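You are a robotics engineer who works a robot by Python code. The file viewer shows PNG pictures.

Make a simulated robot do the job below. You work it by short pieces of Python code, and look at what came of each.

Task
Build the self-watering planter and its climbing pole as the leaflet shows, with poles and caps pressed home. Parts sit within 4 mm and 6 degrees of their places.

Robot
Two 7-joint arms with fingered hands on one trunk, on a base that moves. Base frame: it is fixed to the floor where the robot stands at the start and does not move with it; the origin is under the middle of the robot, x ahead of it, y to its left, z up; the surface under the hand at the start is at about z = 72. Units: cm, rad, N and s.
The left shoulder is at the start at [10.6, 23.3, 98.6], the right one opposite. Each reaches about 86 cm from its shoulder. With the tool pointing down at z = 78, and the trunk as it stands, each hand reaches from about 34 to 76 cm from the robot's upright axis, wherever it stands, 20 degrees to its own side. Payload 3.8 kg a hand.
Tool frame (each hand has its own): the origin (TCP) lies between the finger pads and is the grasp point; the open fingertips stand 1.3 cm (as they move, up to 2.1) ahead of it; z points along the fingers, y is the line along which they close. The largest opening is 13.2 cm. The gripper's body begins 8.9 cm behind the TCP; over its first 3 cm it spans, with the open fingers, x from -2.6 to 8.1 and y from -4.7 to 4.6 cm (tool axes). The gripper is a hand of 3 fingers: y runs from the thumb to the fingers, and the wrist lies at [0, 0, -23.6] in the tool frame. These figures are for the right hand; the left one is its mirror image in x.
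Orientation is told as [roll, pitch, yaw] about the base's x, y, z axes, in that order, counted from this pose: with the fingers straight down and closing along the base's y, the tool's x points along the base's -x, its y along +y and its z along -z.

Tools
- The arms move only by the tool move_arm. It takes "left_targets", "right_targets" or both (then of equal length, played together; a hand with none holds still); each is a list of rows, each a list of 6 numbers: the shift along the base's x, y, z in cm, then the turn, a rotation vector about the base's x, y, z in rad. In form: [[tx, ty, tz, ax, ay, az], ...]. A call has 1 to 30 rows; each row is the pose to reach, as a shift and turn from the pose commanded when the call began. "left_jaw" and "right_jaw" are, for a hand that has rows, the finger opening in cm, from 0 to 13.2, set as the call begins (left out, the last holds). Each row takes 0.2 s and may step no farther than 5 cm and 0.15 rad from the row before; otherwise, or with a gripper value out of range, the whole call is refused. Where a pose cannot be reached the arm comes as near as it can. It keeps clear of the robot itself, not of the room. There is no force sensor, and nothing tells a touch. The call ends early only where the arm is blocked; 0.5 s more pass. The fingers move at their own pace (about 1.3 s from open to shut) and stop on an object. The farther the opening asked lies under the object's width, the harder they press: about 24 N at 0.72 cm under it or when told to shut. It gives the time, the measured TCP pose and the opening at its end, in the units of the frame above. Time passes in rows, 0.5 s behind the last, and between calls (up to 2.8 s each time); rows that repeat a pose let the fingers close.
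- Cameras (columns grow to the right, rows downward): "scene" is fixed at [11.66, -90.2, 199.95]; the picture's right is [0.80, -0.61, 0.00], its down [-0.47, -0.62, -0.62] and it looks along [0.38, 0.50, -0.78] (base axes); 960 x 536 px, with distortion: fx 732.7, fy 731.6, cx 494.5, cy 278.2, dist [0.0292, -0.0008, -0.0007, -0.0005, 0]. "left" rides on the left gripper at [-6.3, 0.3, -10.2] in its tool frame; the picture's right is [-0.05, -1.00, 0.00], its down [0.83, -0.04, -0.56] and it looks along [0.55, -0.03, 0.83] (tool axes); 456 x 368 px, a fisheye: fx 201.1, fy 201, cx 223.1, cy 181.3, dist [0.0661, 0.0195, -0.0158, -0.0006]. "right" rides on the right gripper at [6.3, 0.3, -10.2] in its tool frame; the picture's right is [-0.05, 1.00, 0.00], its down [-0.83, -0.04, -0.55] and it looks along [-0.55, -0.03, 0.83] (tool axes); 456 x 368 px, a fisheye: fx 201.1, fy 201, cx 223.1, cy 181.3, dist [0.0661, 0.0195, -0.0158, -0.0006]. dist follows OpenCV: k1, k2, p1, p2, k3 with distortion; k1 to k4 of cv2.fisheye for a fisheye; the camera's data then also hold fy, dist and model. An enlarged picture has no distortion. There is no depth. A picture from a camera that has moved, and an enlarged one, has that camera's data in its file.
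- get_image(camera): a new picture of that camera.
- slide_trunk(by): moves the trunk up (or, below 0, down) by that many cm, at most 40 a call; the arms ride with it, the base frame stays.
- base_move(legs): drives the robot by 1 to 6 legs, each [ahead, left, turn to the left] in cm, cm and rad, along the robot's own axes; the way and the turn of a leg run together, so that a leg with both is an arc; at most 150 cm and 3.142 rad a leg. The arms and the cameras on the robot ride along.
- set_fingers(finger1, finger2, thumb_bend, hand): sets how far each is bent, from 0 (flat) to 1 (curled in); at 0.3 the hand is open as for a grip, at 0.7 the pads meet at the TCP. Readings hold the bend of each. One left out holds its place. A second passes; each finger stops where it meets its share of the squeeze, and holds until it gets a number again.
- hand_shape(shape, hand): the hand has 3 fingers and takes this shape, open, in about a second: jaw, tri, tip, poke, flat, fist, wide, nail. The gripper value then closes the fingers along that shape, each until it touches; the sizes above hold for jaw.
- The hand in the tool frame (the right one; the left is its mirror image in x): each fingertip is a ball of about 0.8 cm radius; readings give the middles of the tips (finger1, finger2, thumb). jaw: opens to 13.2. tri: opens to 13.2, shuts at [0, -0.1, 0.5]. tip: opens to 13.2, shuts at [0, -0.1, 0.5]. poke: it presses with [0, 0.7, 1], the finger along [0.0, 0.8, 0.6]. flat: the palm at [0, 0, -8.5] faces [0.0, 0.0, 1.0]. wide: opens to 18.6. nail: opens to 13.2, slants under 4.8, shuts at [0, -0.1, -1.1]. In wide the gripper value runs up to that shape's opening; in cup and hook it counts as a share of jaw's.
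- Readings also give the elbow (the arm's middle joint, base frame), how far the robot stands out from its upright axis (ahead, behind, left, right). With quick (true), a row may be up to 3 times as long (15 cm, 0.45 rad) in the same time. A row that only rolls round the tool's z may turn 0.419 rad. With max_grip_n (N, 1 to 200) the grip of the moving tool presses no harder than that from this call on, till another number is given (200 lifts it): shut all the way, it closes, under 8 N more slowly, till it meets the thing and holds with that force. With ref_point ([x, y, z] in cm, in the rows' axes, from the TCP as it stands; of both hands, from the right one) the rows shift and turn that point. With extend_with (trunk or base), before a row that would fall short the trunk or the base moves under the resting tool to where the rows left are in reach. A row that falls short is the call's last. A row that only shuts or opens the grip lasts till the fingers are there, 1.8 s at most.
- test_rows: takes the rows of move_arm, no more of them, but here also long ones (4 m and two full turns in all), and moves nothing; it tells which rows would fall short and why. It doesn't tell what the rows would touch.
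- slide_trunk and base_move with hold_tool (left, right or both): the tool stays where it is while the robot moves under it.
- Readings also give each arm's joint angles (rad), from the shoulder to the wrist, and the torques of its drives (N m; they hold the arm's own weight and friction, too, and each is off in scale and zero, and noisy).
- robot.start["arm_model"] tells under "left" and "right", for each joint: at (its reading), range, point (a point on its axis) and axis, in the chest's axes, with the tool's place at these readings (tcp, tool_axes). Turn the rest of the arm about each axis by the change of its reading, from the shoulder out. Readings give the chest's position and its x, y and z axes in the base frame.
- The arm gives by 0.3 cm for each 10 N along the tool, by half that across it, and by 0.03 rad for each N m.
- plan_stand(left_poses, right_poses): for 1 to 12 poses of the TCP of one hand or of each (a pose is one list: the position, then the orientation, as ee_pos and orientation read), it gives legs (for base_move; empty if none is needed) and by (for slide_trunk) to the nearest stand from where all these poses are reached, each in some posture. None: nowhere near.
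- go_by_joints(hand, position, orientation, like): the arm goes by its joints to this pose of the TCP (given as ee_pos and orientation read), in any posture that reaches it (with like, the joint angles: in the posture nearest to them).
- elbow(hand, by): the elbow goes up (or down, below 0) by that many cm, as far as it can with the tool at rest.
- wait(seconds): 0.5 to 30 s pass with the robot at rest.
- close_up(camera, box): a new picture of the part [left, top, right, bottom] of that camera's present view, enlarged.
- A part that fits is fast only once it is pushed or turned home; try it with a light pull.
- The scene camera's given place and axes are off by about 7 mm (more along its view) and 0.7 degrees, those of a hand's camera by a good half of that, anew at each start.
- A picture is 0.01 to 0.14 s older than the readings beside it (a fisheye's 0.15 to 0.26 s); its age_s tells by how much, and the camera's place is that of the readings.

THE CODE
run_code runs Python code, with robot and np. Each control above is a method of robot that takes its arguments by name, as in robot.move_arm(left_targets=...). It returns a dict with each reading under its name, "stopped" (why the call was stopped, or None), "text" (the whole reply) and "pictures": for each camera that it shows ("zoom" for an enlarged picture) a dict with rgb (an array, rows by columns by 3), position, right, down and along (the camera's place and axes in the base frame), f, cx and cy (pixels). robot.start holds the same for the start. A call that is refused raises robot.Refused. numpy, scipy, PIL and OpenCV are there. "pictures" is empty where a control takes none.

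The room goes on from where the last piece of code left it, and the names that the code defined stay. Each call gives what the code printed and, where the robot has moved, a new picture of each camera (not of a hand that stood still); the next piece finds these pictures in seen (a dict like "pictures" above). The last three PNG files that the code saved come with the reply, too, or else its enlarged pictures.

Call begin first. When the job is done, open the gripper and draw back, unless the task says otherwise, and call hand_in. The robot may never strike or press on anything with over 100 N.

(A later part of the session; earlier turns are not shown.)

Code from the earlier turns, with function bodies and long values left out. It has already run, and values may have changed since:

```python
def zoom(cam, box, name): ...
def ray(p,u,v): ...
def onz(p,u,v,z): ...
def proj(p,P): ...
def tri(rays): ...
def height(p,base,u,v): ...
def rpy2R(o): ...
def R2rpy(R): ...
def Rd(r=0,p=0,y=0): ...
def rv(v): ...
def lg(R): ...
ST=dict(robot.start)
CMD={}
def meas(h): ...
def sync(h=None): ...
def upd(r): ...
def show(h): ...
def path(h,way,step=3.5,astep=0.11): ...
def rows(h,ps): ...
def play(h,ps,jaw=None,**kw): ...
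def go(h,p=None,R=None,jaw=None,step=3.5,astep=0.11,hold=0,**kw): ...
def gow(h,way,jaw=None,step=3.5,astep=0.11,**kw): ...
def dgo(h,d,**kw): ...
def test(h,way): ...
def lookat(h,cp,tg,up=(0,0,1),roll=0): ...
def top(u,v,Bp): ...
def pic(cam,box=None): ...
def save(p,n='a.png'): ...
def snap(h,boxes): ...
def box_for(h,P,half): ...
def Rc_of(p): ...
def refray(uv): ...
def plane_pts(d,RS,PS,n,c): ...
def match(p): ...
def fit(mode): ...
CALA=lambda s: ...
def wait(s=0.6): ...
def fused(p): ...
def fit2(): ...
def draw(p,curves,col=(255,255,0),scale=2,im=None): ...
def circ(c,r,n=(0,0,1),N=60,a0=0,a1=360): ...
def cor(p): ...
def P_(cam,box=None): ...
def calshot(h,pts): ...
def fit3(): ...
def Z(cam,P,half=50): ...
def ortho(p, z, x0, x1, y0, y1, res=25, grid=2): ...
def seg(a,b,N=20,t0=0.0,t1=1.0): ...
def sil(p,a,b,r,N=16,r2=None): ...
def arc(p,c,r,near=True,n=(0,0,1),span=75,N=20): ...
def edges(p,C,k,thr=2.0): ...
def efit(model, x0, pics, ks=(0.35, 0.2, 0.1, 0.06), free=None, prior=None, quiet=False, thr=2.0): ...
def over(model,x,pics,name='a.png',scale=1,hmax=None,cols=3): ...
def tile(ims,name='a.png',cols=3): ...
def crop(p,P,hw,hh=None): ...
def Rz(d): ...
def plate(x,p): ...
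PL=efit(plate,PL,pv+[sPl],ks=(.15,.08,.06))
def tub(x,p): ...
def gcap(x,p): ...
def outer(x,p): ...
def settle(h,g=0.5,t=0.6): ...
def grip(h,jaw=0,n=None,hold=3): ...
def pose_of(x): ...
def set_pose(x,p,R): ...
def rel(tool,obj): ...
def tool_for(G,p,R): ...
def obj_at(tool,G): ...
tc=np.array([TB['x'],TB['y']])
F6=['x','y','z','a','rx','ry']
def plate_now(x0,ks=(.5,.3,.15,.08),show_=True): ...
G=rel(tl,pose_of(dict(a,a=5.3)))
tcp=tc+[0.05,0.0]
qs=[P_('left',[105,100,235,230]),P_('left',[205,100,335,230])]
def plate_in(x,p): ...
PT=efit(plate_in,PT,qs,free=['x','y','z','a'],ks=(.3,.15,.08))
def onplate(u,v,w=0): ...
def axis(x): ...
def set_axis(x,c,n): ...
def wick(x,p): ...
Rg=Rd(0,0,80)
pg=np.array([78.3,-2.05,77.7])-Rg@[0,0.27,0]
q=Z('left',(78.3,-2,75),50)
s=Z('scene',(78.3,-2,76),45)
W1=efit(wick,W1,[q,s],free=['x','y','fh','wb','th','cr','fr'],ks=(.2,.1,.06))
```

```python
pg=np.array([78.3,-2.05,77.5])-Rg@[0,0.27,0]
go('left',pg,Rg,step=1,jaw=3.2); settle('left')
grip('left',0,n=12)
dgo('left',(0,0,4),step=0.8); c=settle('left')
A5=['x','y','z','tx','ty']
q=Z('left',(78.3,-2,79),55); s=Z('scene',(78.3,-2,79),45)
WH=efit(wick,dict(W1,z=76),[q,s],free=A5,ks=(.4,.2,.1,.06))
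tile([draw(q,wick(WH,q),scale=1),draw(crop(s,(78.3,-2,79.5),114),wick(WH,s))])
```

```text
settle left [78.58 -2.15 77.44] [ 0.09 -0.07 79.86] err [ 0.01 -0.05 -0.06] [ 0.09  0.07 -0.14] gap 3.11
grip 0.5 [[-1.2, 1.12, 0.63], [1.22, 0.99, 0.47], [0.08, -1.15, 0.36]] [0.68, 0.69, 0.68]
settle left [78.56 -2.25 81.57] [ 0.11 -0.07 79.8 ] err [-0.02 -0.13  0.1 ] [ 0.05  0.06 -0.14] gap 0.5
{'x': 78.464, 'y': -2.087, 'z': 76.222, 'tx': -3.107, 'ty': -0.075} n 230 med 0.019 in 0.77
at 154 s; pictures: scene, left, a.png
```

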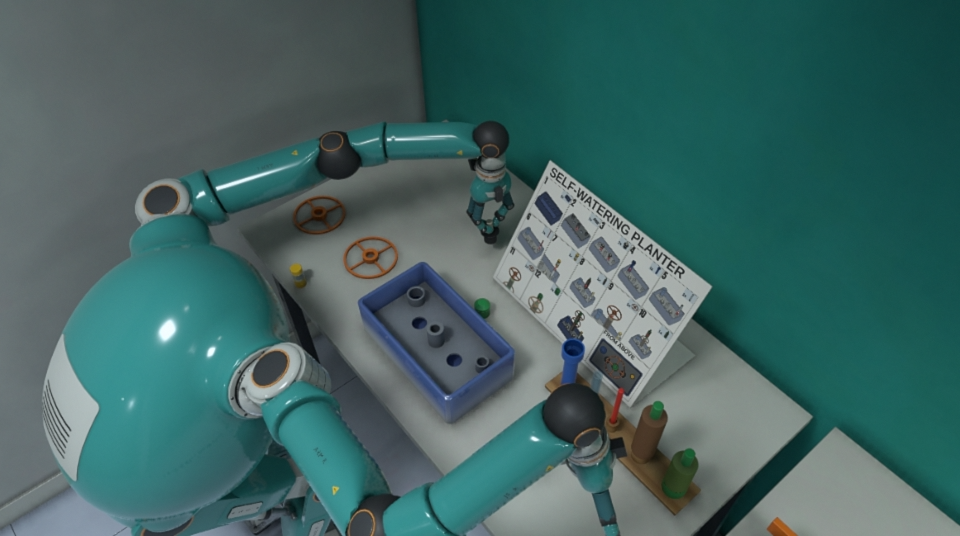

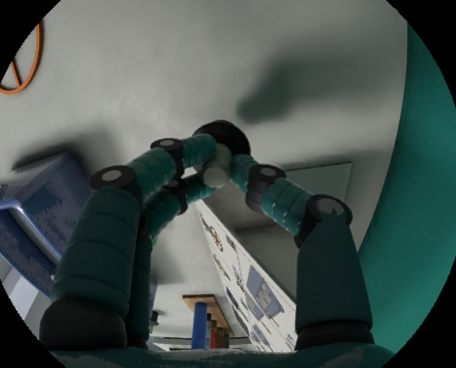

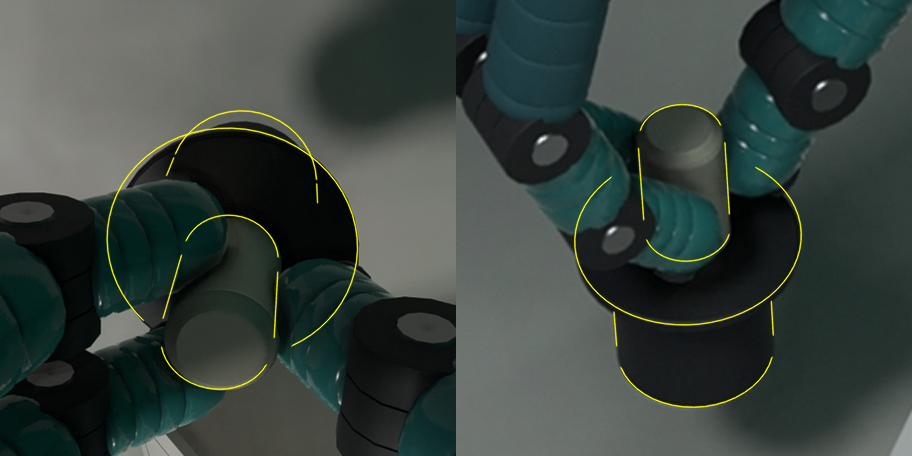

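```python
EZ=np.array([0,0,1.])
def relax(tool,x): 
    c,n=axis(x); return tool[1].T@(c-tool[0]),tool[1].T@n
def tool_ax(G,P,Rref,n=EZ):
    a=Rref@G[1]; v=np.cross(a,n); s=np.linalg.norm(v); R=(rv(v/s*np.arcsin(min(s,1))) if s>1e-9 else np.eye(3))@Rref
    return np.array(P,float)-R@G[0],R
def pred(x,tool,G): return set_axis(x,tool[0]+tool[1]@G[0],tool[1]@G[1])
def pv5(x): return np.array([x[k] for k in A5])
def wick(x,p):
    c,e=axis(x)
    Cs=[arc(p,c+e*x['fh'],x['fr'],True,e,span=140 if p['cam']=='scene' else 100,N=50)]+sil(p,c+e*(x['fh']+.9),c+e*(x['th']-.4),x['wr'])+[arc(p,c+e*(x['th']-.15),x['wr']-.03,False,e)]
    if p['cam']=='scene': Cs+=[arc(p,c,x['cr']-.05,True,e)]+sil(p,c+e*.3,c+e*1.3,x['cr'],8)
    return Cs
WH=efit(wick,WH,[q,s],free=A5,ks=(.2,.1,.06))
G=relax(q['tool'],WH); print(G)
H1=onplate(0,5.84); H2=onplate(0,-5.84); print(H1,H2)
Rr=Rd(0,0,92)
gow('left',[tool_ax(G,(76,-1,82),Rg),tool_ax(G,(66,-3,86),Rg),tool_ax(G,H1+[0,0,9],Rr)],step=2.5); settle('left')
go('left',*tool_ax(G,H1+[0,0,4],Rr),step=1.5); c=settle('left')
def look_wick(h,G,H):
    q=Z(h,H+[0,0,3],62); s=Z('scene',H+[0,0,3],45)
    x0=pred(W1,q['tool'],G); print('pred',pv5(x0))
    x=efit(wick,x0,[q,s],free=A5,ks=(.25,.15,.1,.06))
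    hole=lambda y,p:[circ((y['x'],y['y'],H[2]),1.58,N=50)]
    for p in (q,s): efit(hole,dict(x=H[0],y=H[1]),[p],ks=(.2,.1,.06))
    hc=hole(dict(x=H[0],y=H[1]),q)
    tile([draw(q,wick(x,q)+hc,scale=1),draw(crop(s,H+[0,0,3.5],150,228),wick(x,s)+hc,scale=1)])
    return x,q['tool']
x,tl=look_wick('left',G,H1)
```

```text
{'x': 78.441, 'y': -2.127, 'z': 76.19, 'tx': -2.822, 'ty': 0.76} n 205 med 0.017 in 0.77
(array([-0.1 ,  0.13,  5.38]), array([-0.01,  0.05, -1.  ]))
[ 52.95 -11.78  76.42] [ 53.45 -23.44  76.42]
settle left [ 53.37 -11.87  90.7 ] [ 2.94 -0.22 92.1 ] err [ 0.01  0.02 -0.08] [-0.1  -0.08  0.11] gap 0.44
settle left [ 53.37 -11.94  85.81] [ 2.93 -0.22 92.15] err [ 0.01 -0.05  0.03] [-0.1  -0.1   0.16] gap 0.44
pred [ 52.97 -11.83  80.45  -0.1    0.09]
{'x': 52.922, 'y': -11.911, 'z': 80.387, 'tx': 0.589, 'ty': 0.308} n 192 med 0.013 in 0.80
{'x': 52.889, 'y': -11.849} n 32 med 0.012 in 0.97
{'x': 52.871, 'y': -11.708} n 47 med 0.005 in 1.00
at 160 s; pictures: scene, left, a.png
```

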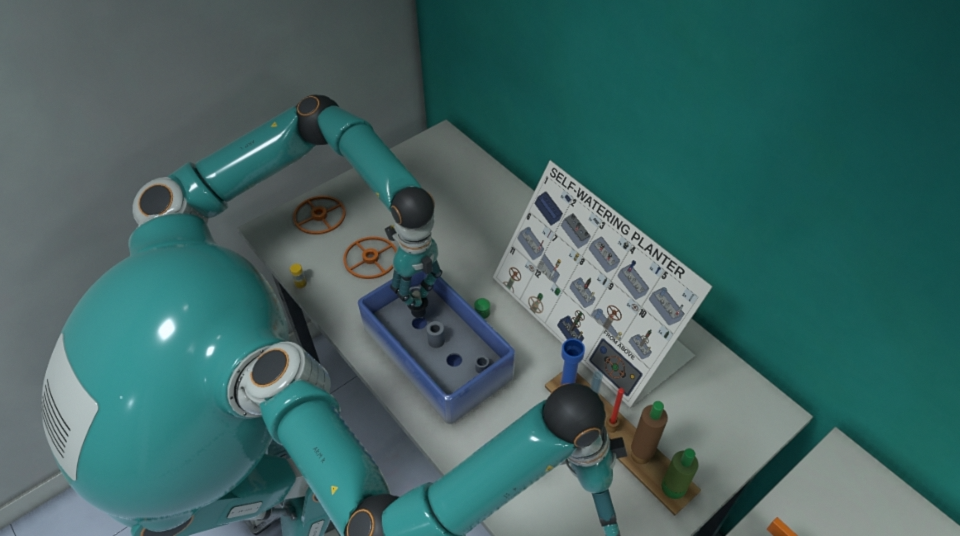

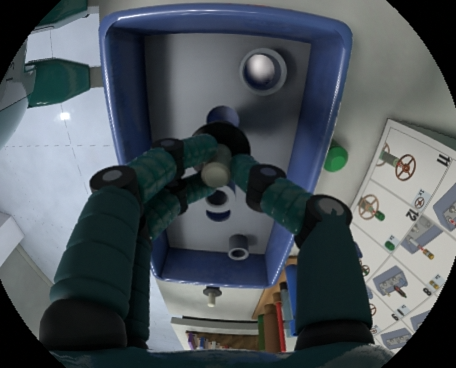

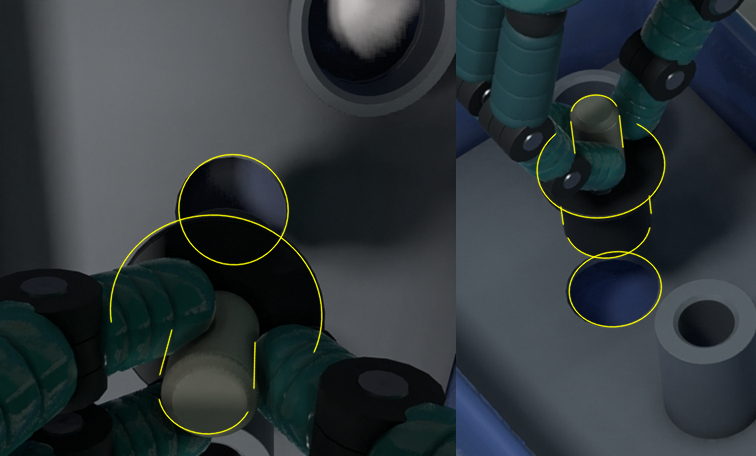

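```python
AM=robot.start['arm_model']
def fk(h,q=None):
    m=AM[h]; q=ST[h+'_joint angles'] if q is None else q
    R=np.eye(3); t=np.zeros(3); pts=[];axs=[]
    for i in range(7):
        p=np.array(m['point'][i]); a=np.array(m['axis'][i]); a=a/np.linalg.norm(a)
        pts.append(R@p+t); axs.append(R@a)
        Ri=rv(a*(q[i]-m['at'][i])); t=t+R@(p-Ri@p); R=R@Ri
    C=np.array(ST['chest axes']).T; c=np.array(ST['chest position'])
    return c+C@(R@np.array(m['tcp'])+t), C@R@np.array(m['tool_axes']).T, [c+C@p for p in pts],[C@a for a in axs]
def force(h,t0):
    p,R,pts,axs=fk(h); J=np.array([np.cross(a,(p-q)/100) for a,q in zip(axs,pts)])
    d=np.array(ST[h+'_joint torques'])-t0; w=np.array([1,1,1,1.5,3,3,3])
    return -np.linalg.lstsq(J*w[:,None],d*w,rcond=None)[0]
def tq(h): return np.array(ST[h+'_joint torques'])
def descend(h,total,inc=0.3,fmax=8,d=(0,0,-1),t0=None,step=0.3):
    d=np.array(d,float); done=0; t0=tq(h) if t0 is None else t0; hit=False
    while done<total-1e-6:
        s=min(inc,total-done); dgo(h,d*s,step=step,hold=1); done+=s
        F=force(h,t0); p,R=meas(h); print('  %.2f'%done,'pos',p,'err',p-CMD[h][0],'F',F.round(1),'gap',ST[h+'_finger_gap'])
        if -F@d>fmax: hit=True; break
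    return hit
print(fk('left')[0],meas('left')[0])
G=relax(tl,x); H1=np.array([52.89,-11.79,76.45])
go('left',*tool_ax(G,H1+[0,0,0.6],Rr),step=0.8); c=settle('left',g=0.3)
go('left',*tool_ax(G,H1+[0,0,0.4],Rr),step=0.8,hold=1)
descend('left',2.0,0.4,6)
x,tl=look_wick('left',G,H1)
```

```text
[ 53.33 -12.03  85.8 ] [ 53.37 -11.97  85.84]
settle left [ 53.24 -11.83  82.45] [ 2.25 -0.39 92.1 ] err [-0.05  0.02 -0.03] [-0.1  -0.08  0.11] gap 0.44
  0.40 pos [ 53.24 -11.84  81.82] err [-0.05  0.01 -0.06] F [0.  0.5 0.8] gap 0.59
  0.80 pos [ 53.3  -11.92  81.4 ] err [ 0.01 -0.07 -0.08] F [-0.6  0.9  1. ] gap 0.59
  1.20 pos [ 53.15 -11.81  81.26] err [-0.14  0.04  0.18] F [0.1 0.8 1.4] gap 0.59
  1.60 pos [ 53.27 -11.76  80.7 ] err [-0.02  0.09  0.02] F [0.1 0.9 1.5] gap 0.59
  2.00 pos [ 53.31 -11.86  80.31] err [ 0.02 -0.01  0.03] F [-0.   0.8  1. ] gap 0.59
pred [ 52.93 -11.79  74.88  -0.15   0.12]
{'x': 52.848, 'y': -11.683, 'z': 75.021, 'tx': 0.356, 'ty': -1.047} n 164 med 0.015 in 0.87
{'x': 52.87, 'y': -11.669} n 20 med 0.018 in 0.75
{'x': 52.857, 'y': -11.733} n 29 med 0.006 in 0.83
at 166 s; pictures: scene, left, a.png
```

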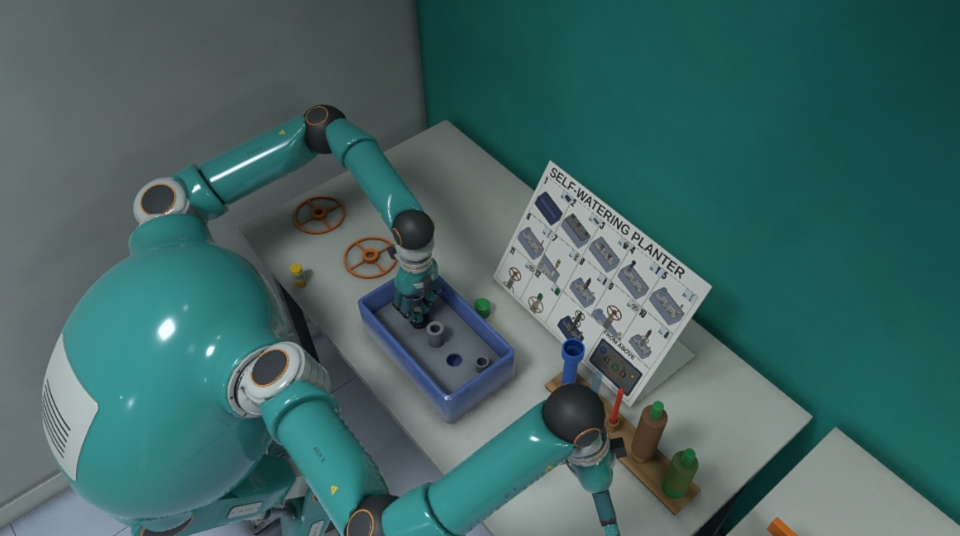

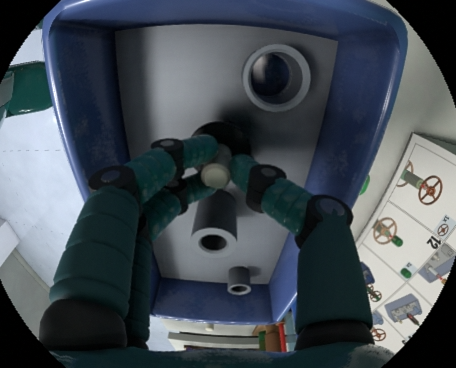

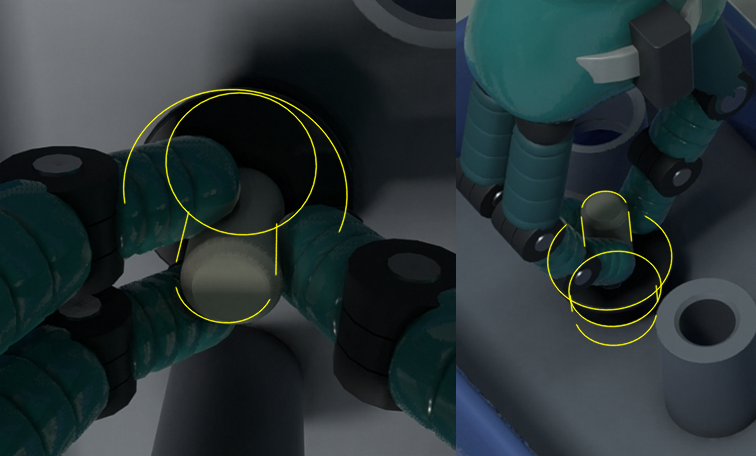

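```python
t0=tq('left'); descend('left',1.2,0.6,4,t0=t0); hit=descend('left',0.9,0.15,3,t0=t0)
print(hit,pv5(pred(W1,meas('left'),G)))
if hit:
    go('left',jaw=3.2,hold=3); dgo('left',(0,0,9),step=1.2); c=settle('left')
q=Z('left',H1+[0,0,1],50); s=Z('scene',H1+[0,0,3],45)
x=efit(wick,dict(W1,x=H1[0],y=H1[1],z=73.3),[q,s],free=A5,ks=(.25,.15,.1,.06))
tile([draw(q,wick(x,q),scale=1),draw(crop(s,H1+[0,0,2],228),[],scale=1)])
```

```text
0.60 pos [ 53.24 -11.92  79.66] err [-0.05 -0.07 -0.02] F [ 0.1 -0.1  0.7] gap 0.59
  1.20 pos [ 53.32 -11.82  79.01] err [ 0.03  0.03 -0.07] F [-0.1 -0.  -1. ] gap 0.58
  0.15 pos [ 53.3  -11.87  79.07] err [ 0.01 -0.02  0.14] F [ 0.5 -0.6 -0.6] gap 0.55
  0.30 pos [ 53.35 -11.83  79.03] err [0.06 0.02 0.25] F [ 0.  -1.1  3.5] gap 0.55
True [ 52.96 -11.8   73.6   -0.1    0.21]
settle left [ 53.32 -11.89  87.86] [ 2.24 -0.37 92.14] err [ 0.03 -0.05  0.08] [-0.13 -0.09  0.14] gap 3.19
{'x': 52.93, 'y': -11.73, 'z': 73.671, 'tx': -0.128, 'ty': 0.307} n 130 med 0.011 in 0.84
at 174 s; pictures: scene, left, a.png
```

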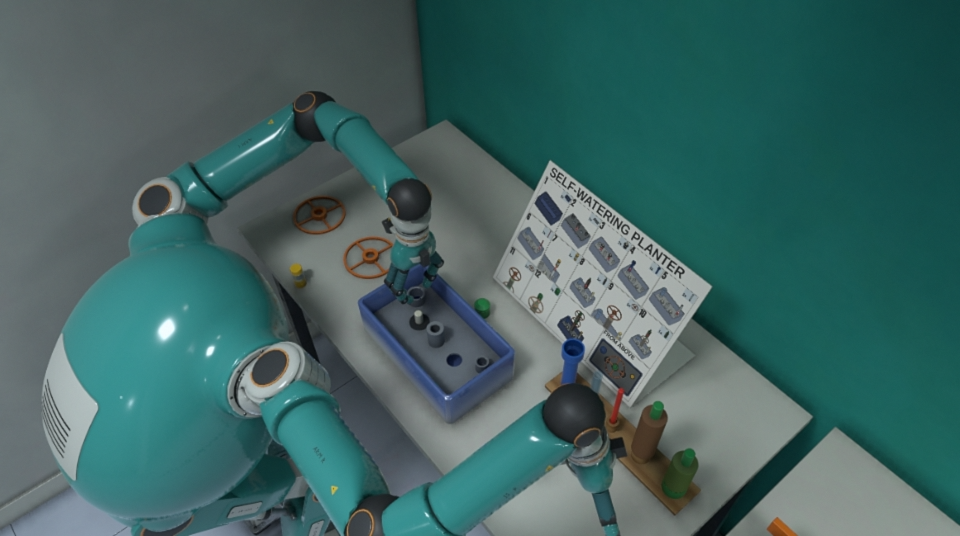

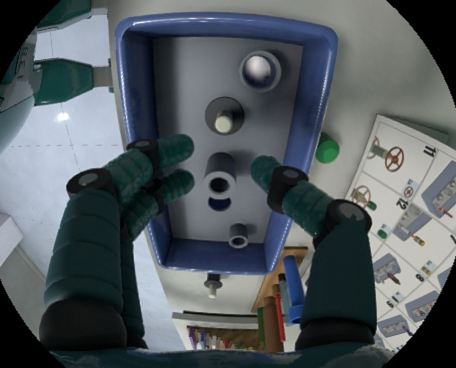

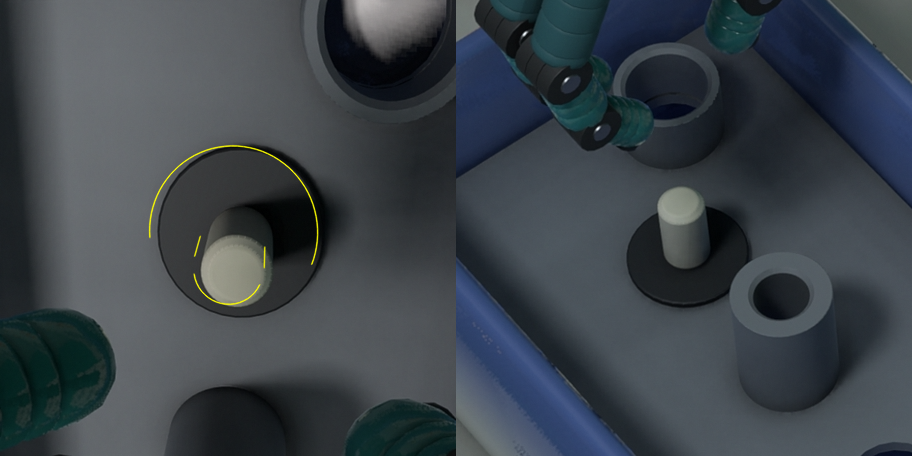

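```python
gow('left',[((53,-8,95),Rd(0,0,70)),((58,14,97),Rd(0,-15,20))])
go('right',(54,-58,97),Rd(0,-15,0)); settle('right')
rk1=[Z('right',(68.5,-44,81),55),Z('right',(69,-63,82),60)]; w2a=Z('right',(53.2,-49,75),38)
go('right',(55,-40,97),Rd(0,-15,-30)); settle('right')
rk2=[Z('right',(68.5,-44,81),55),Z('right',(69,-63,82),50)]; w2b=Z('right',(53.2,-49,75),38)
go('right',(45,-30,97),Rd(0,-10,-20)); wait(.6)
sRk=[Z('scene',(68.5,-45,80),55),Z('scene',(69,-63,82),65)]; sW2=Z('scene',(53.2,-49,75),45)
tile(rk1+rk2,'a.png',4); tile(sRk,'b.png',2)
```

```text
settle right [ 53.91 -58.07  96.92] [  0.2  -15.22  -0.09] err [-0.09 -0.07 -0.08] [ 0.19 -0.22 -0.04] gap 13.08
settle right [ 54.93 -39.9   97.03] [  0.18 -15.   -29.85] err [-0.07  0.1   0.03] [ 0.15 -0.09  0.2 ] gap 13.08
at 183 s; pictures: scene, right, left, a.png, b.png
```

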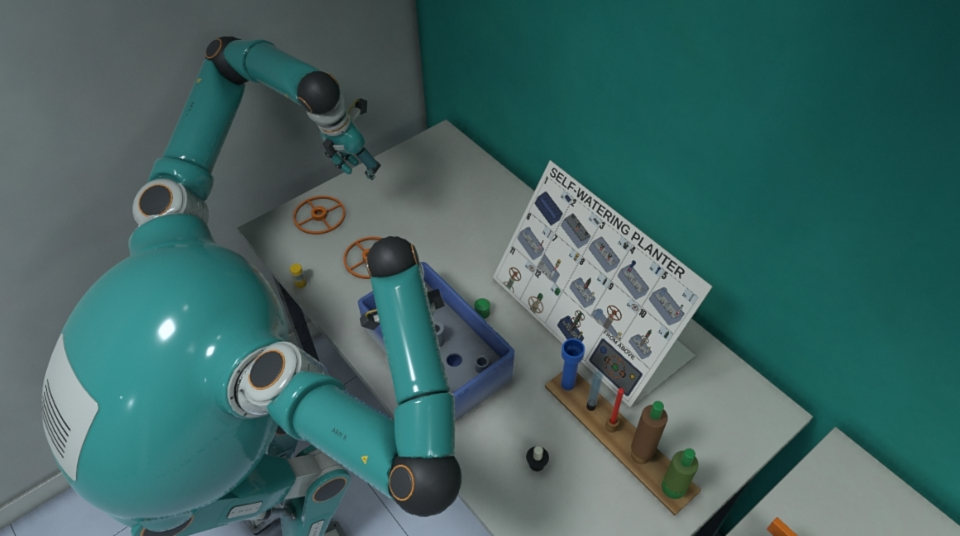

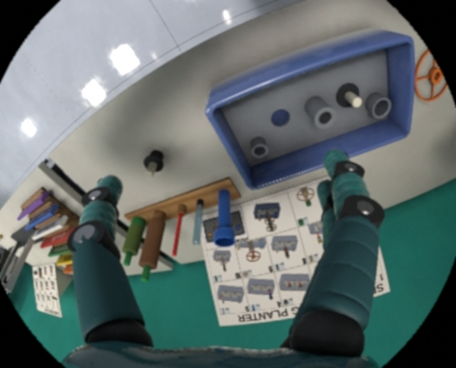

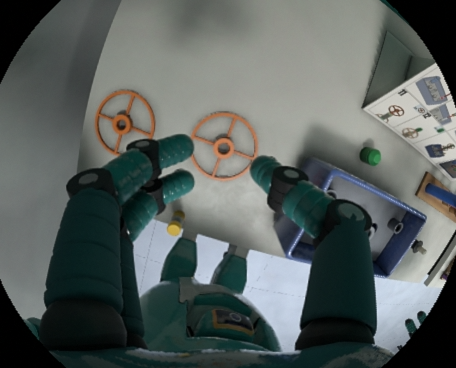

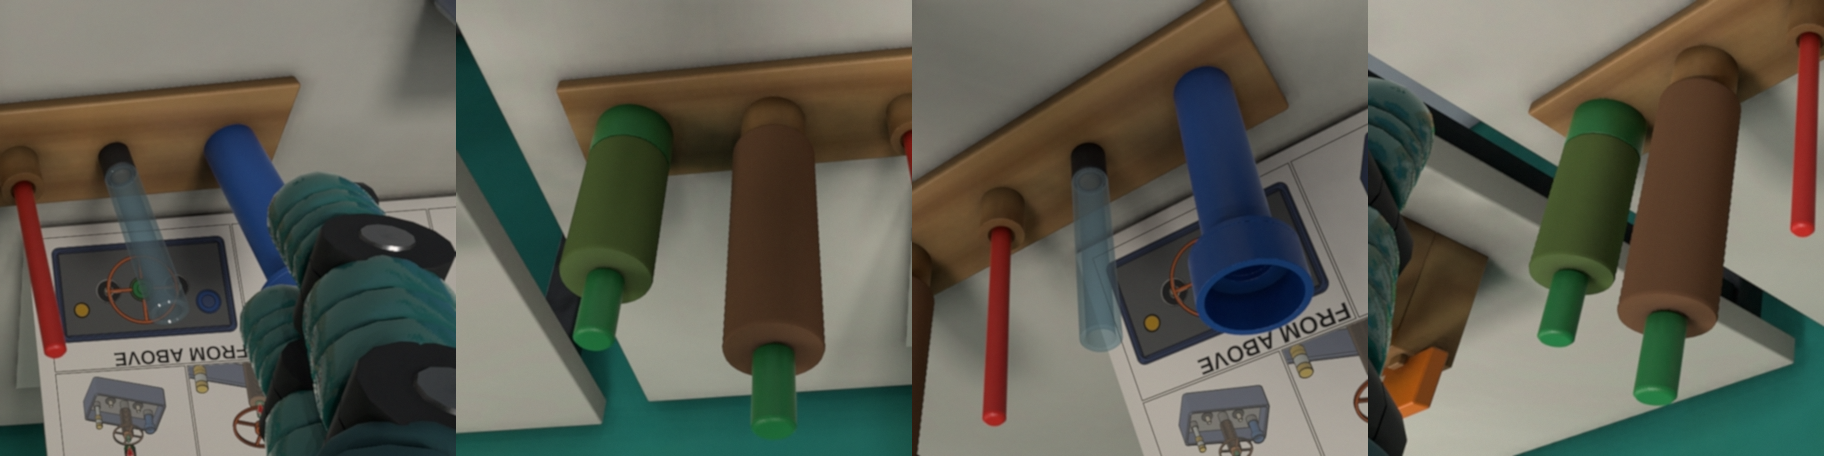

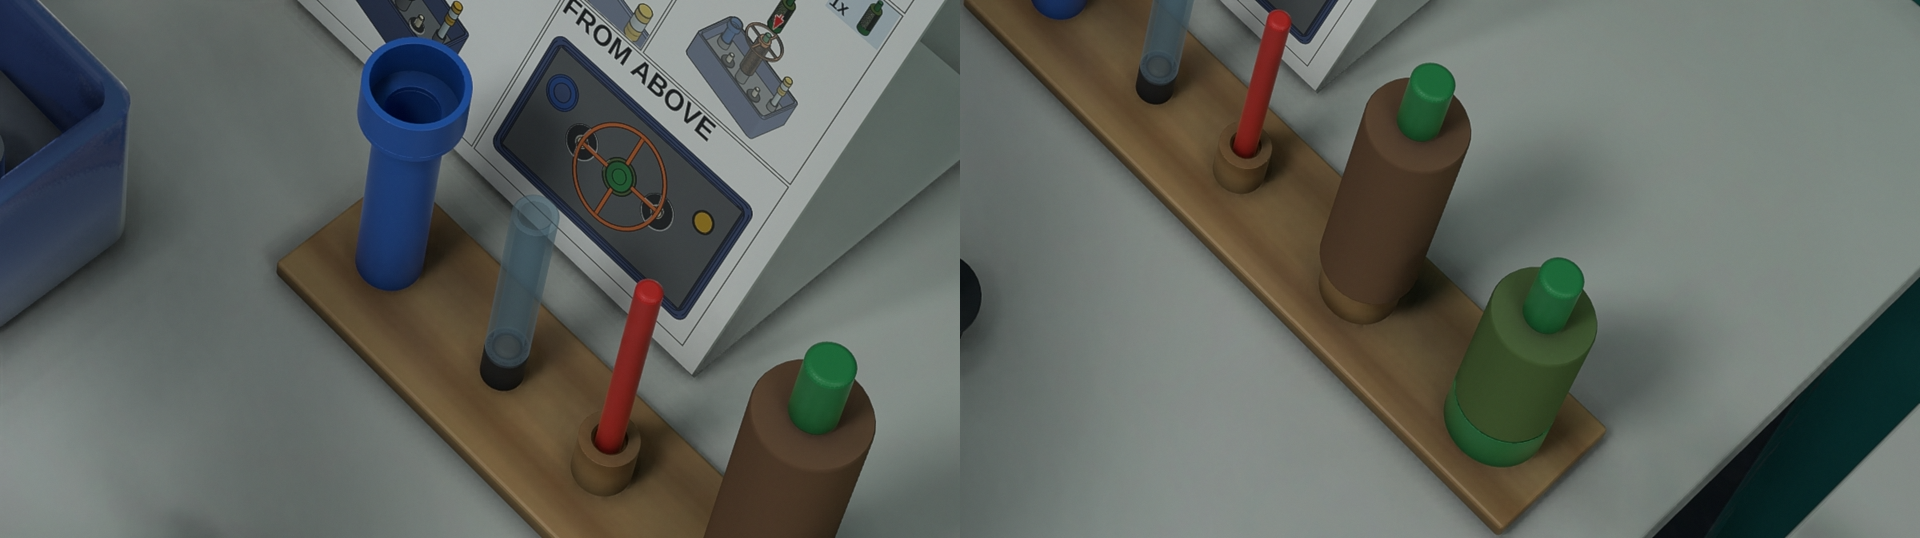

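```python
def blue(x,p):
    c,e=axis(x)
    return sil(p,c+e*1.0,c+e*(x['h1']-3.0),x['r'])+[arc(p,c,x['r'],True,e),circ(c+e*x['h'],x['R'],e),circ(c+e*x['h'],x['Ri'],e),arc(p,c+e*x['h1'],x['R'],True,e)]+sil(p,c+e*(x['h1']+.2),c+e*(x['h']-.2),x['R'],8)
def clear(x,p):
    c,e=axis(x)
    return sil(p,c+e*.2,c+e*(x['h1']-.2),x['r0'],8)+sil(p,c+e*(x['h1']+.3),c+e*(x['h']-.2),x['r'],24)+[arc(p,c,x['r0'],True,e),arc(p,c+e*x['h'],x['r'],False,e),arc(p,c+e*x['h1'],x['r'],True,e)]
def rod(x,p):
    c,e=axis(x)
    return sil(p,c+e*3,c+e*(x['h']-.3),x['r'],30)+[arc(p,c+e*(x['h']-.05),x['r']-.02,False,e)]
def pole(x,p):
    c,e=axis(x)
    return sil(p,c+e*(x['h0']+.3),c+e*(x['h1']-.3),x['R'],30)+[arc(p,c+e*x['h0'],x['R'],True,e),arc(p,c+e*(x['h']-.1),x['r']-.03,False,e),arc(p,c+e*x['h1'],x['r'],True,e),arc(p,c+e*(x['h1']-.08),x['R']-.02,False,e,span=88,N=30)]+sil(p,c+e*(x['h1']+.3),c+e*(x['h']-.3),x['r'])
def T2(*a): return tri([ray(p,u,v) for p,u,v in a])
print('blue top',T2((rk2[0],1255-912,296),(sRk[0],416,80)),'clear',T2((rk2[0],1100-912,337),(sRk[0],536,214),(rk1[0],166,307)))
print('red',T2((rk2[0],994-912,417),(sRk[0],649,290),(rk1[0],56,352)),'brown',T2((rk1[1],774-456,424),(sRk[1],1433-960,81)),'green',T2((rk1[1],594-456,338),(sRk[1],1562-960,275)))
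print('board',T2((rk1[0],298,86),(sRk[0],278,267)), T2((rk1[1],559-456,90),(sRk[1],1500-960,528)))
W2=dict(W1,x=53.2,y=-49,z=72,tx=0,ty=0); print(onz(sW2,480,269,75))
W2=efit(wick,W2,[w2a,w2b,sW2],free=['x','y','z'],ks=(.5,.3,.15,.08))
tile([draw(crop(p,(53.2,-49,75),114),wick(W2,p),scale=1) for p in [w2a,w2b,sW2]])
```

```text
blue top (array([ 69.08, -39.7 ,  86.19]), [0.04, 0.04]) clear (array([ 69.39, -46.31,  84.79]), [0.08, 0.08, 0.13])
red (array([ 69.58, -51.75,  86.71]), [0.04, 0.03, 0.05]) brown (array([ 70.  , -59.25,  91.65]), [0.01, 0.01]) green (array([ 70.32, -67.26,  86.99]), [0.03, 0.03])
board (array([ 65.  , -37.61,  73.84]), [0.02, 0.02]) (array([ 67.09, -70.79,  72.75]), [0.07, 0.07])
[ 53.19 -48.92  75.  ]
{'x': 53.783, 'y': -48.735, 'z': 72.089} n 247 med 0.017 in 0.81
at 183 s; pictures: a.png
```

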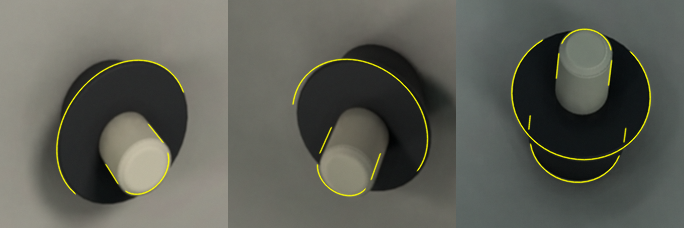

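```python
BL=dict(x=69.08,y=-39.7,z=73.0,r=1.4,R=2.1,Ri=1.8,h=13.2,h1=10.7)
BL=efit(blue,BL,[rk2[0],sRk[0]],ks=(.3,.2,.1,.06))
CL=dict(x=69.39,y=-46.31,z=73.0,r=.9,r0=.85,h=11.8,h1=2.0)
CL=efit(clear,CL,[rk1[0],rk2[0],sRk[0]],ks=(.25,.15,.1,.06))
RD=dict(x=69.58,y=-51.75,z=73.0,r=.5,h=13.7,tx=0,ty=0)
RD=efit(rod,RD,[rk1[0],rk2[0],sRk[0]],ks=(.25,.15,.1,.06),free=['x','y','r','h','tx','ty'])
BR=dict(x=70.0,y=-59.25,z=73.0,r=.95,R=2.25,h0=3.5,h1=15.0,h=18.7,tx=0,ty=0)
BR=efit(pole,BR,[rk1[1],rk2[1],sRk[1]],ks=(.4,.25,.15,.1,.06),free=['x','y','r','R','h','h0','h1','tx','ty'])
GR=dict(x=70.32,y=-67.26,z=73.0,r=.9,R=2.2,h0=0.1,h1=10.3,h=14,tx=0,ty=0)
GR=efit(pole,GR,[rk1[1],rk2[1],sRk[1]],ks=(.4,.25,.15,.1,.06),free=['x','y','r','R','h','h0','h1','tx','ty'])
al=lambda x,p: blue(BL,p)+clear(CL,p)+rod(RD,p)+pole(BR,p)+pole(GR,p)
tile([draw(p,al(0,p),scale=1) for p in [rk2[0],rk1[1],crop(sRk[0],(69,-45,80),228),crop(sRk[1],(70,-63,82),228)]],cols=4)
```

```text
{'x': 69.036, 'y': -39.792, 'z': 73.129, 'r': 1.37, 'R': 2.094, 'Ri': 1.792, 'h': 13.122, 'h1': 10.95} n 420 med 0.015 in 0.90
{'x': 69.348, 'y': -46.272, 'z': 73.124, 'r': 0.891, 'r0': 0.878, 'h': 11.842, 'h1': 1.949} n 373 med 0.014 in 0.90
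{'x': 69.606, 'y': -51.77, 'r': 0.502, 'h': 13.779, 'tx': -0.095, 'ty': 0.011} n 246 med 0.007 in 0.96
{'x': 69.921, 'y': -59.275, 'r': 0.887, 'R': 2.179, 'h': 18.978, 'h0': 2.891, 'h1': 15.388, 'tx': 0.018, 'ty': 0.004} n 521 med 0.014 in 0.87
{'x': 70.278, 'y': -67.274, 'r': 0.885, 'R': 2.187, 'h': 14.161, 'h0': 0.034, 'h1': 10.567, 'tx': 0.024, 'ty': -0.034} n 535 med 0.017 in 0.85
at 183 s; pictures: a.png
```

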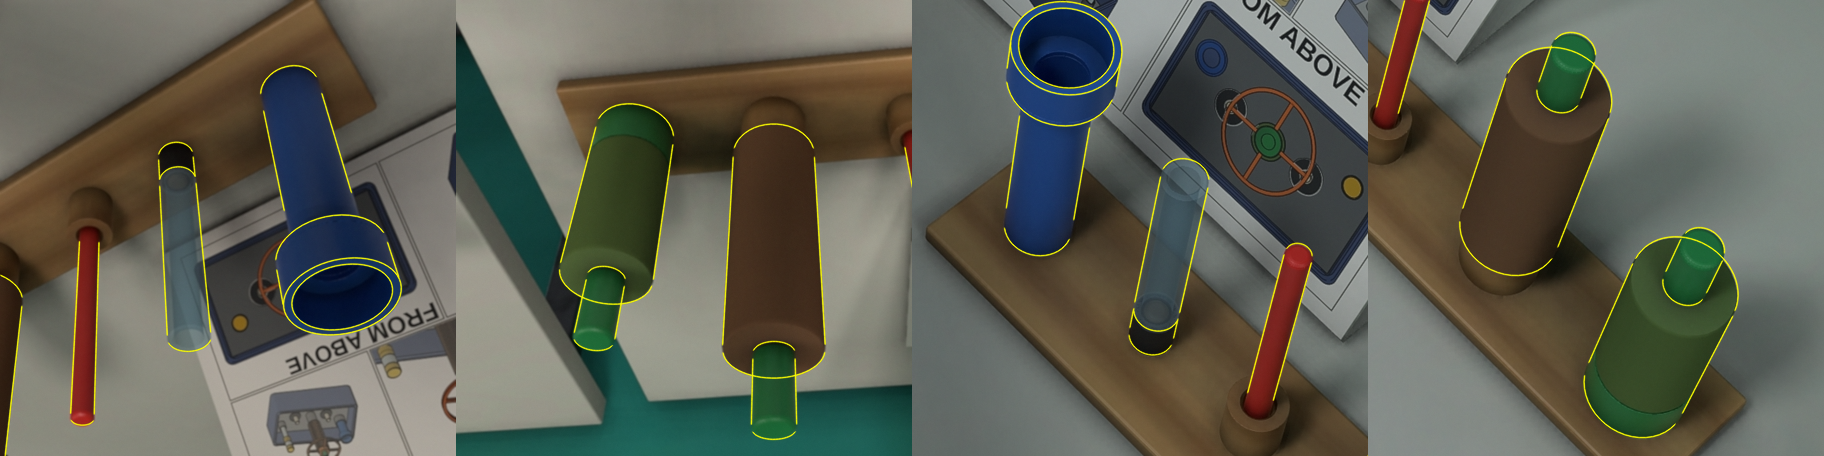

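```python
Rg=Rd(0,0,60); pg=np.array([W2['x'],W2['y'],77.5])-Rg@[0,0.27,0]; H2=onplate(0,-5.84)
print(test('right',[((50,-45,92),Rd(0,-5,20)),(pg+[0,0,7],Rg),(pg,Rg),(pg+[0,0,13],Rg),(H2+[0,0,14],Rd(0,0,92)),(H2+[0,0,2.5],Rd(0,0,92))]))
gow('right',[((50,-45,92),Rd(0,-5,20)),(pg+[0,0,7],Rg)],jaw=4.5); settle('right')
go('right',pg+[0,0,3],Rg,step=1.5); settle('right'); show('right')
q=Z('right',(W2['x'],W2['y'],75),50); s=Z('scene',(W2['x'],W2['y'],76),45)
W2=efit(wick,W2,[q,w2a,w2b,sW2],free=['x','y','z'],ks=(.2,.1,.06)); efit(wick,W2,[q],free=['x','y'],ks=(.2,.1,.06))
tile([draw(q,wick(W2,q),scale=1),draw(crop(s,(W2['x'],W2['y'],77),114),wick(W2,s))])
```

```text
every row is in reach
right fingertips at the last pose, as now bent (base frame): [[46.1, -24.9, 78.4], [46.0, -22.5, 78.4], [60.9, -23.2, 78.5]]
settle right [ 54.14 -48.87  84.53] [-0.1   0.02 59.87] err [ 0.12 -0.    0.03] [-0.06 -0.07 -0.13] gap 4.62
settle right [ 54.   -48.74  80.43] [-0.05 -0.07 59.91] err [-0.02  0.13 -0.07] [ 0.04 -0.07 -0.09] gap 4.62
right pos [ 54.06 -48.81  80.52] rpy [-0.06 -0.06 59.99] err [ 0.05 -0.01  0.05] [ 0.   -0.04  0.03] gap 4.62 q [2.222, 2.068, -1.662, 1.911, 1.791, -1.487, -2.318]
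{'x': 53.848, 'y': -48.664, 'z': 72.012} n 406 med 0.023 in 0.83
{'x': 53.844, 'y': -48.64} n 104 med 0.017 in 0.98
at 189 s; pictures: scene, right, a.png
```

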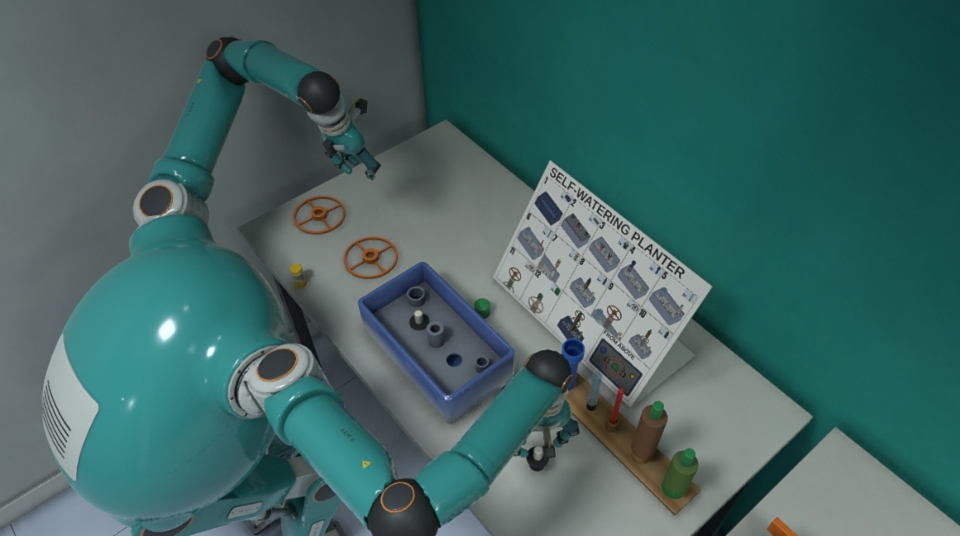

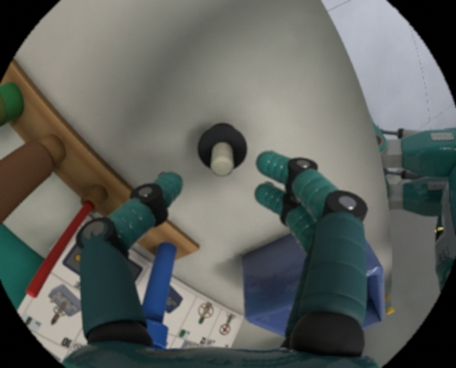

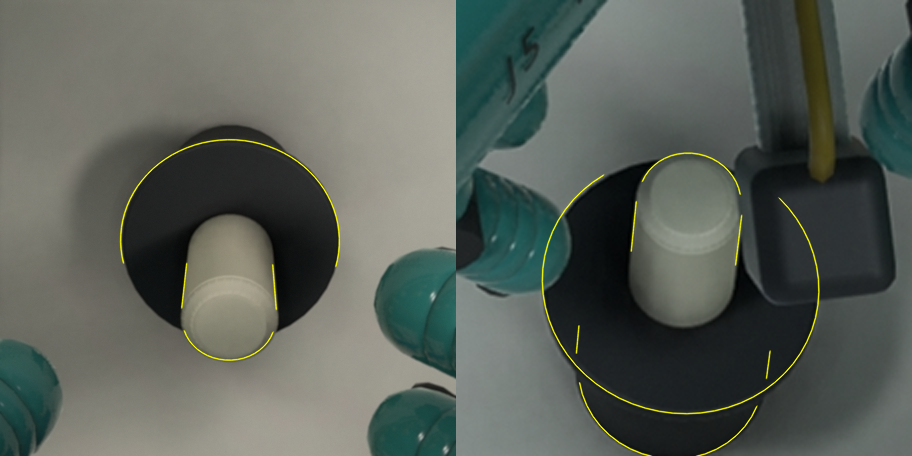

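```python
pg=np.array([W2['x'],W2['y'],77.5])-Rg@[0,0.27,0]
go('right',pg,Rg,step=1,jaw=3.2); settle('right')
grip('right',0,n=12)
dgo('right',(0,0,4),step=0.8); c=settle('right')
P=(W2['x'],W2['y'],79)
q=Z('right',P,55); s=Z('scene',P,45)
WH=efit(wick,dict(W2,z=76),[q,s],free=A5,ks=(.4,.2,.1,.06)); G=relax(q['tool'],WH); print(G)
im=[draw(q,wick(WH,q),scale=1),draw(crop(s,P,114),wick(WH,s))]
Rr=Rd(0,0,92)
gow('right',[tool_ax(G,(54,-47,86),Rg),tool_ax(G,H2+[0,0,9.5],Rr)],step=2.5); settle('right')
go('right',*tool_ax(G,H2+[0,0,4],Rr),step=1.5); c=settle('right')
tile(im,'b.png')
x,tl=look_wick('right',G,H2)
```

```text
settle right [ 54.03 -48.97  77.54] [-0.08 -0.03 59.92] err [-0.05 -0.17  0.04] [-0.02 -0.09 -0.08] gap 3.15
grip 0.44 [[1.19, 0.87, 0.43], [-1.26, 1.2, 0.58], [-0.03, -1.19, 0.43]] [0.7, 0.67, 0.69]
settle right [ 53.9  -48.9   81.48] [-0.08  0.07 59.79] err [-0.16 -0.01 -0.04] [-0.09  0.01 -0.16] gap 0.43
{'x': 53.694, 'y': -48.792, 'z': 76.031, 'tx': -0.894, 'ty': 1.695} n 183 med 0.020 in 0.80
(array([0.01, 0.23, 5.44]), array([-0.02,  0.03, -1.  ]))
settle right [ 53.81 -23.4   91.22] [ 1.72 -0.81 91.95] err [-0.03  0.11 -0.14] [-0.15  0.17 -0.03] gap 0.43
settle right [ 53.86 -23.28  85.9 ] [ 1.75 -0.81 91.99] err [0.03 0.24 0.05] [-0.15  0.2   0.  ] gap 0.43
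pred [ 53.46 -23.22  80.47   0.2    0.16]
{'x': 53.487, 'y': -23.49, 'z': 80.324, 'tx': -0.367, 'ty': 4.57} n 128 med 0.014 in 0.81
{'x': 53.368, 'y': -23.292} n 42 med 0.007 in 0.95
{'x': 53.646, 'y': -23.227} n 10 med 0.016 in 0.80
at 201 s; pictures: scene, right, b.png, a.png
```

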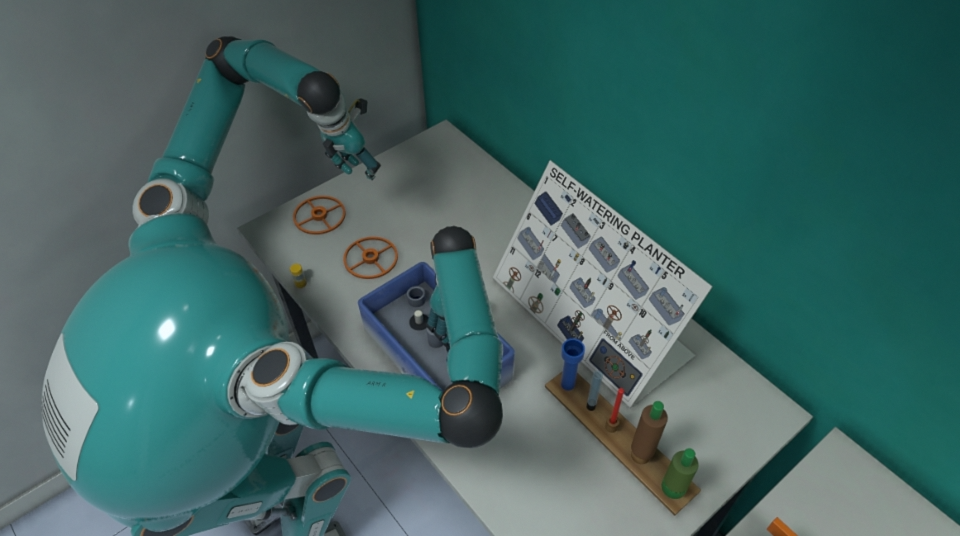

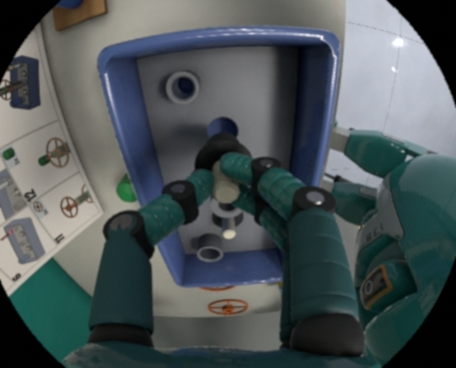

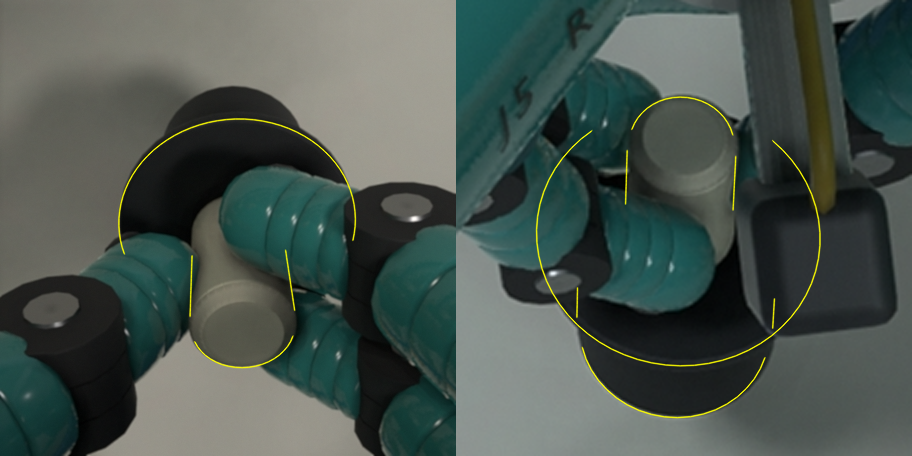

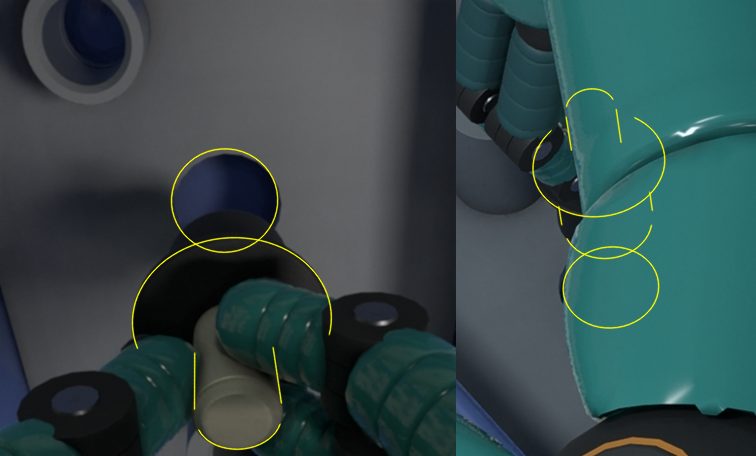

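```python
for cp in [(64,0,100),(60,2,100)]:
  for roll in (0,40,-40):
    p,R=lookat('left',np.array(cp),(53.4,-23.4,80),roll=roll); print(cp,roll,p,np.degrees(R2rpy(R)),test('left',[(p,R)])[:120].replace('\n',' '))
```

```text
(64, 0, 100) 0 [59.98 -8.82 93.03] [  35.77  -84.91 -150.24] every row is in reach left fingertips at the last pose, as now bent (base frame): [[61.8, -10.3, 94.3], [62.0, -10.2, 91
(64, 0, 100) 40 [59.75 -8.63 92.93] [ 72.41 -54.73 148.87] left hand would fall short: row 1 (row 1: joint 3, 6 at its end (1 is at the shoulder); short by 13.6 cm and 1.815 rad; 
(64, 0, 100) -40 [60.27 -8.89 92.96] [-69.32 -60.36 -21.25] every row is in reach left fingertips at the last pose, as now bent (base frame): [[62.9, -9.5, 92.8], [61.8, -9.1, 90.7
(60, 2, 100) 0 [57.52 -7.45 93.13] [  40.08  -85.38 -144.73] every row is in reach left fingertips at the last pose, as now bent (base frame): [[59.6, -8.6, 94.4], [59.8, -8.5, 92.0
(60, 2, 100) 40 [57.26 -7.3  93.03] [ 73.42 -54.66 157.84] every row is in reach left fingertips at the last pose, as now bent (base frame): [[57.8, -8.8, 95.2], [59.1, -9.3, 93.3
(60, 2, 100) -40 [57.82 -7.47 93.06] [-70.51 -60.33 -10.41] every row is in reach left fingertips at the last pose, as now bent (base frame): [[60.5, -7.6, 92.9], [59.3, -7.4, 90.8
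at 201 s; pictures: scene
```

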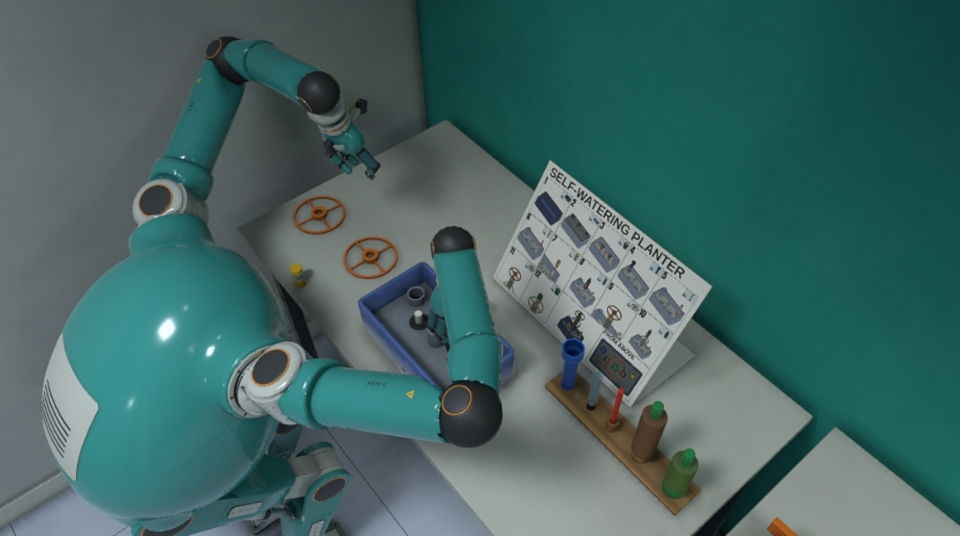

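```python
for cp in [(72,-8,101)]:
  for roll in (-60,-80,-100,-130):
    p,R=lookat('left',np.array(cp),(53.4,-23.4,80),roll=roll); print(cp,roll,p,np.degrees(R2rpy(R)),'wrist',p-23.6*R[:,2],test('left',[(p,R)])[:120].replace('\n',' '))
p,R=lookat('left',np.array((72,-8,101)),(53.4,-23.4,80),roll=-80)
go('left',p,R,jaw=9); settle('left'); show('left')
def wick(x,p):
    c,e=axis(x); v=p['position']-c; el=np.degrees(np.arctan2(v[2],np.hypot(v[0],v[1])))
    Cs=[arc(p,c+e*x['fh'],x['fr'],True,e,span=120,N=50)]+sil(p,c+e*(x['fh']+.9),c+e*(x['th']-.4),x['wr'])+[arc(p,c+e*(x['th']-.15),x['wr']-.03,False,e)]
    Cs+=[arc(p,c,x['cr']-.05,True,e,span=60)]
    if el<58: Cs+=sil(p,c+e*.3,c+e*1.2,x['cr'],8)
    return Cs
P=H2+[0,0,4]
q=Z('right',P,62); l=Z('left',P,40)
x=efit(wick,pred(W1,q['tool'],G),[q,l],free=A5,ks=(.3,.2,.1,.06))
hole=lambda y,p:[circ((y['x'],y['y'],y['z']),1.58,N=50)]
for p in (q,l): efit(hole,dict(x=H2[0],y=H2[1],z=76.45),[p],ks=(.2,.1,.06),free=['x','y'])
hh=efit(hole,dict(x=H2[0],y=H2[1],z=76.45),[q,l],ks=(.2,.1,.06))
tile([draw(p,wick(x,p)+hole(hh,p),scale=1) for p in (q,l)])
```

```text
(72, -8, 101) -60 [ 65.18 -14.14  93.36] [-61.46 -45.35 -40.79] wrist [ 72.65   6.8  101.28] every row is in reach left fingertips at the last pose, as now bent (base frame): [[67.5, -15.2, 92.5], [66.2, -14.1, 90
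(72, -8, 101) -80 [ 65.29 -14.13  93.25] [-56.62 -30.78 -30.59] wrist [ 69.6    6.22 104.4 ] every row is in reach left fingertips at the last pose, as now bent (base frame): [[67.6, -14.5, 91.9], [65.8, -13.4, 90
(72, -8, 101) -100 [ 65.38 -14.07  93.13] [-49.68 -17.11 -20.23] wrist [ 67.39   4.37 107.72] every row is in reach left fingertips at the last pose, as now bent (base frame): [[67.4, -13.6, 91.4], [65.3, -12.8, 90
(72, -8, 101) -130 [ 65.43 -13.91  92.96] [-35.39   0.47  -2.39] wrist [ 66.16  -0.26 112.2 ] every row is in reach left fingertips at the last pose, as now bent (base frame): [[66.7, -12.3, 91.1], [64.3, -12.2, 91
settle left [ 65.26 -14.31  93.3 ] [-56.7  -30.91 -30.52] err [-0.03 -0.18  0.06] [-0.12 -0.08  0.04] gap 8.64
left pos [ 65.26 -14.42  93.27] rpy [-56.67 -30.88 -30.54] err [-0.02 -0.2  -0.  ] [-0.03 -0.03  0.01] gap 8.64 q [1.92, 0.703, -0.848, 1.459, -1.091, 1.072, -1.342]
{'x': 53.561, 'y': -23.393, 'z': 80.532, 'tx': -0.871, 'ty': 1.896} n 176 med 0.017 in 0.81
{'x': 53.365, 'y': -23.298} n 39 med 0.005 in 0.87
{'x': 53.456, 'y': -23.421} n 52 med 0.006 in 1.00
{'x': 53.44, 'y': -23.433, 'z': 76.43} n 64 med 0.007 in 0.91
at 205 s; pictures: scene, left, a.png
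```

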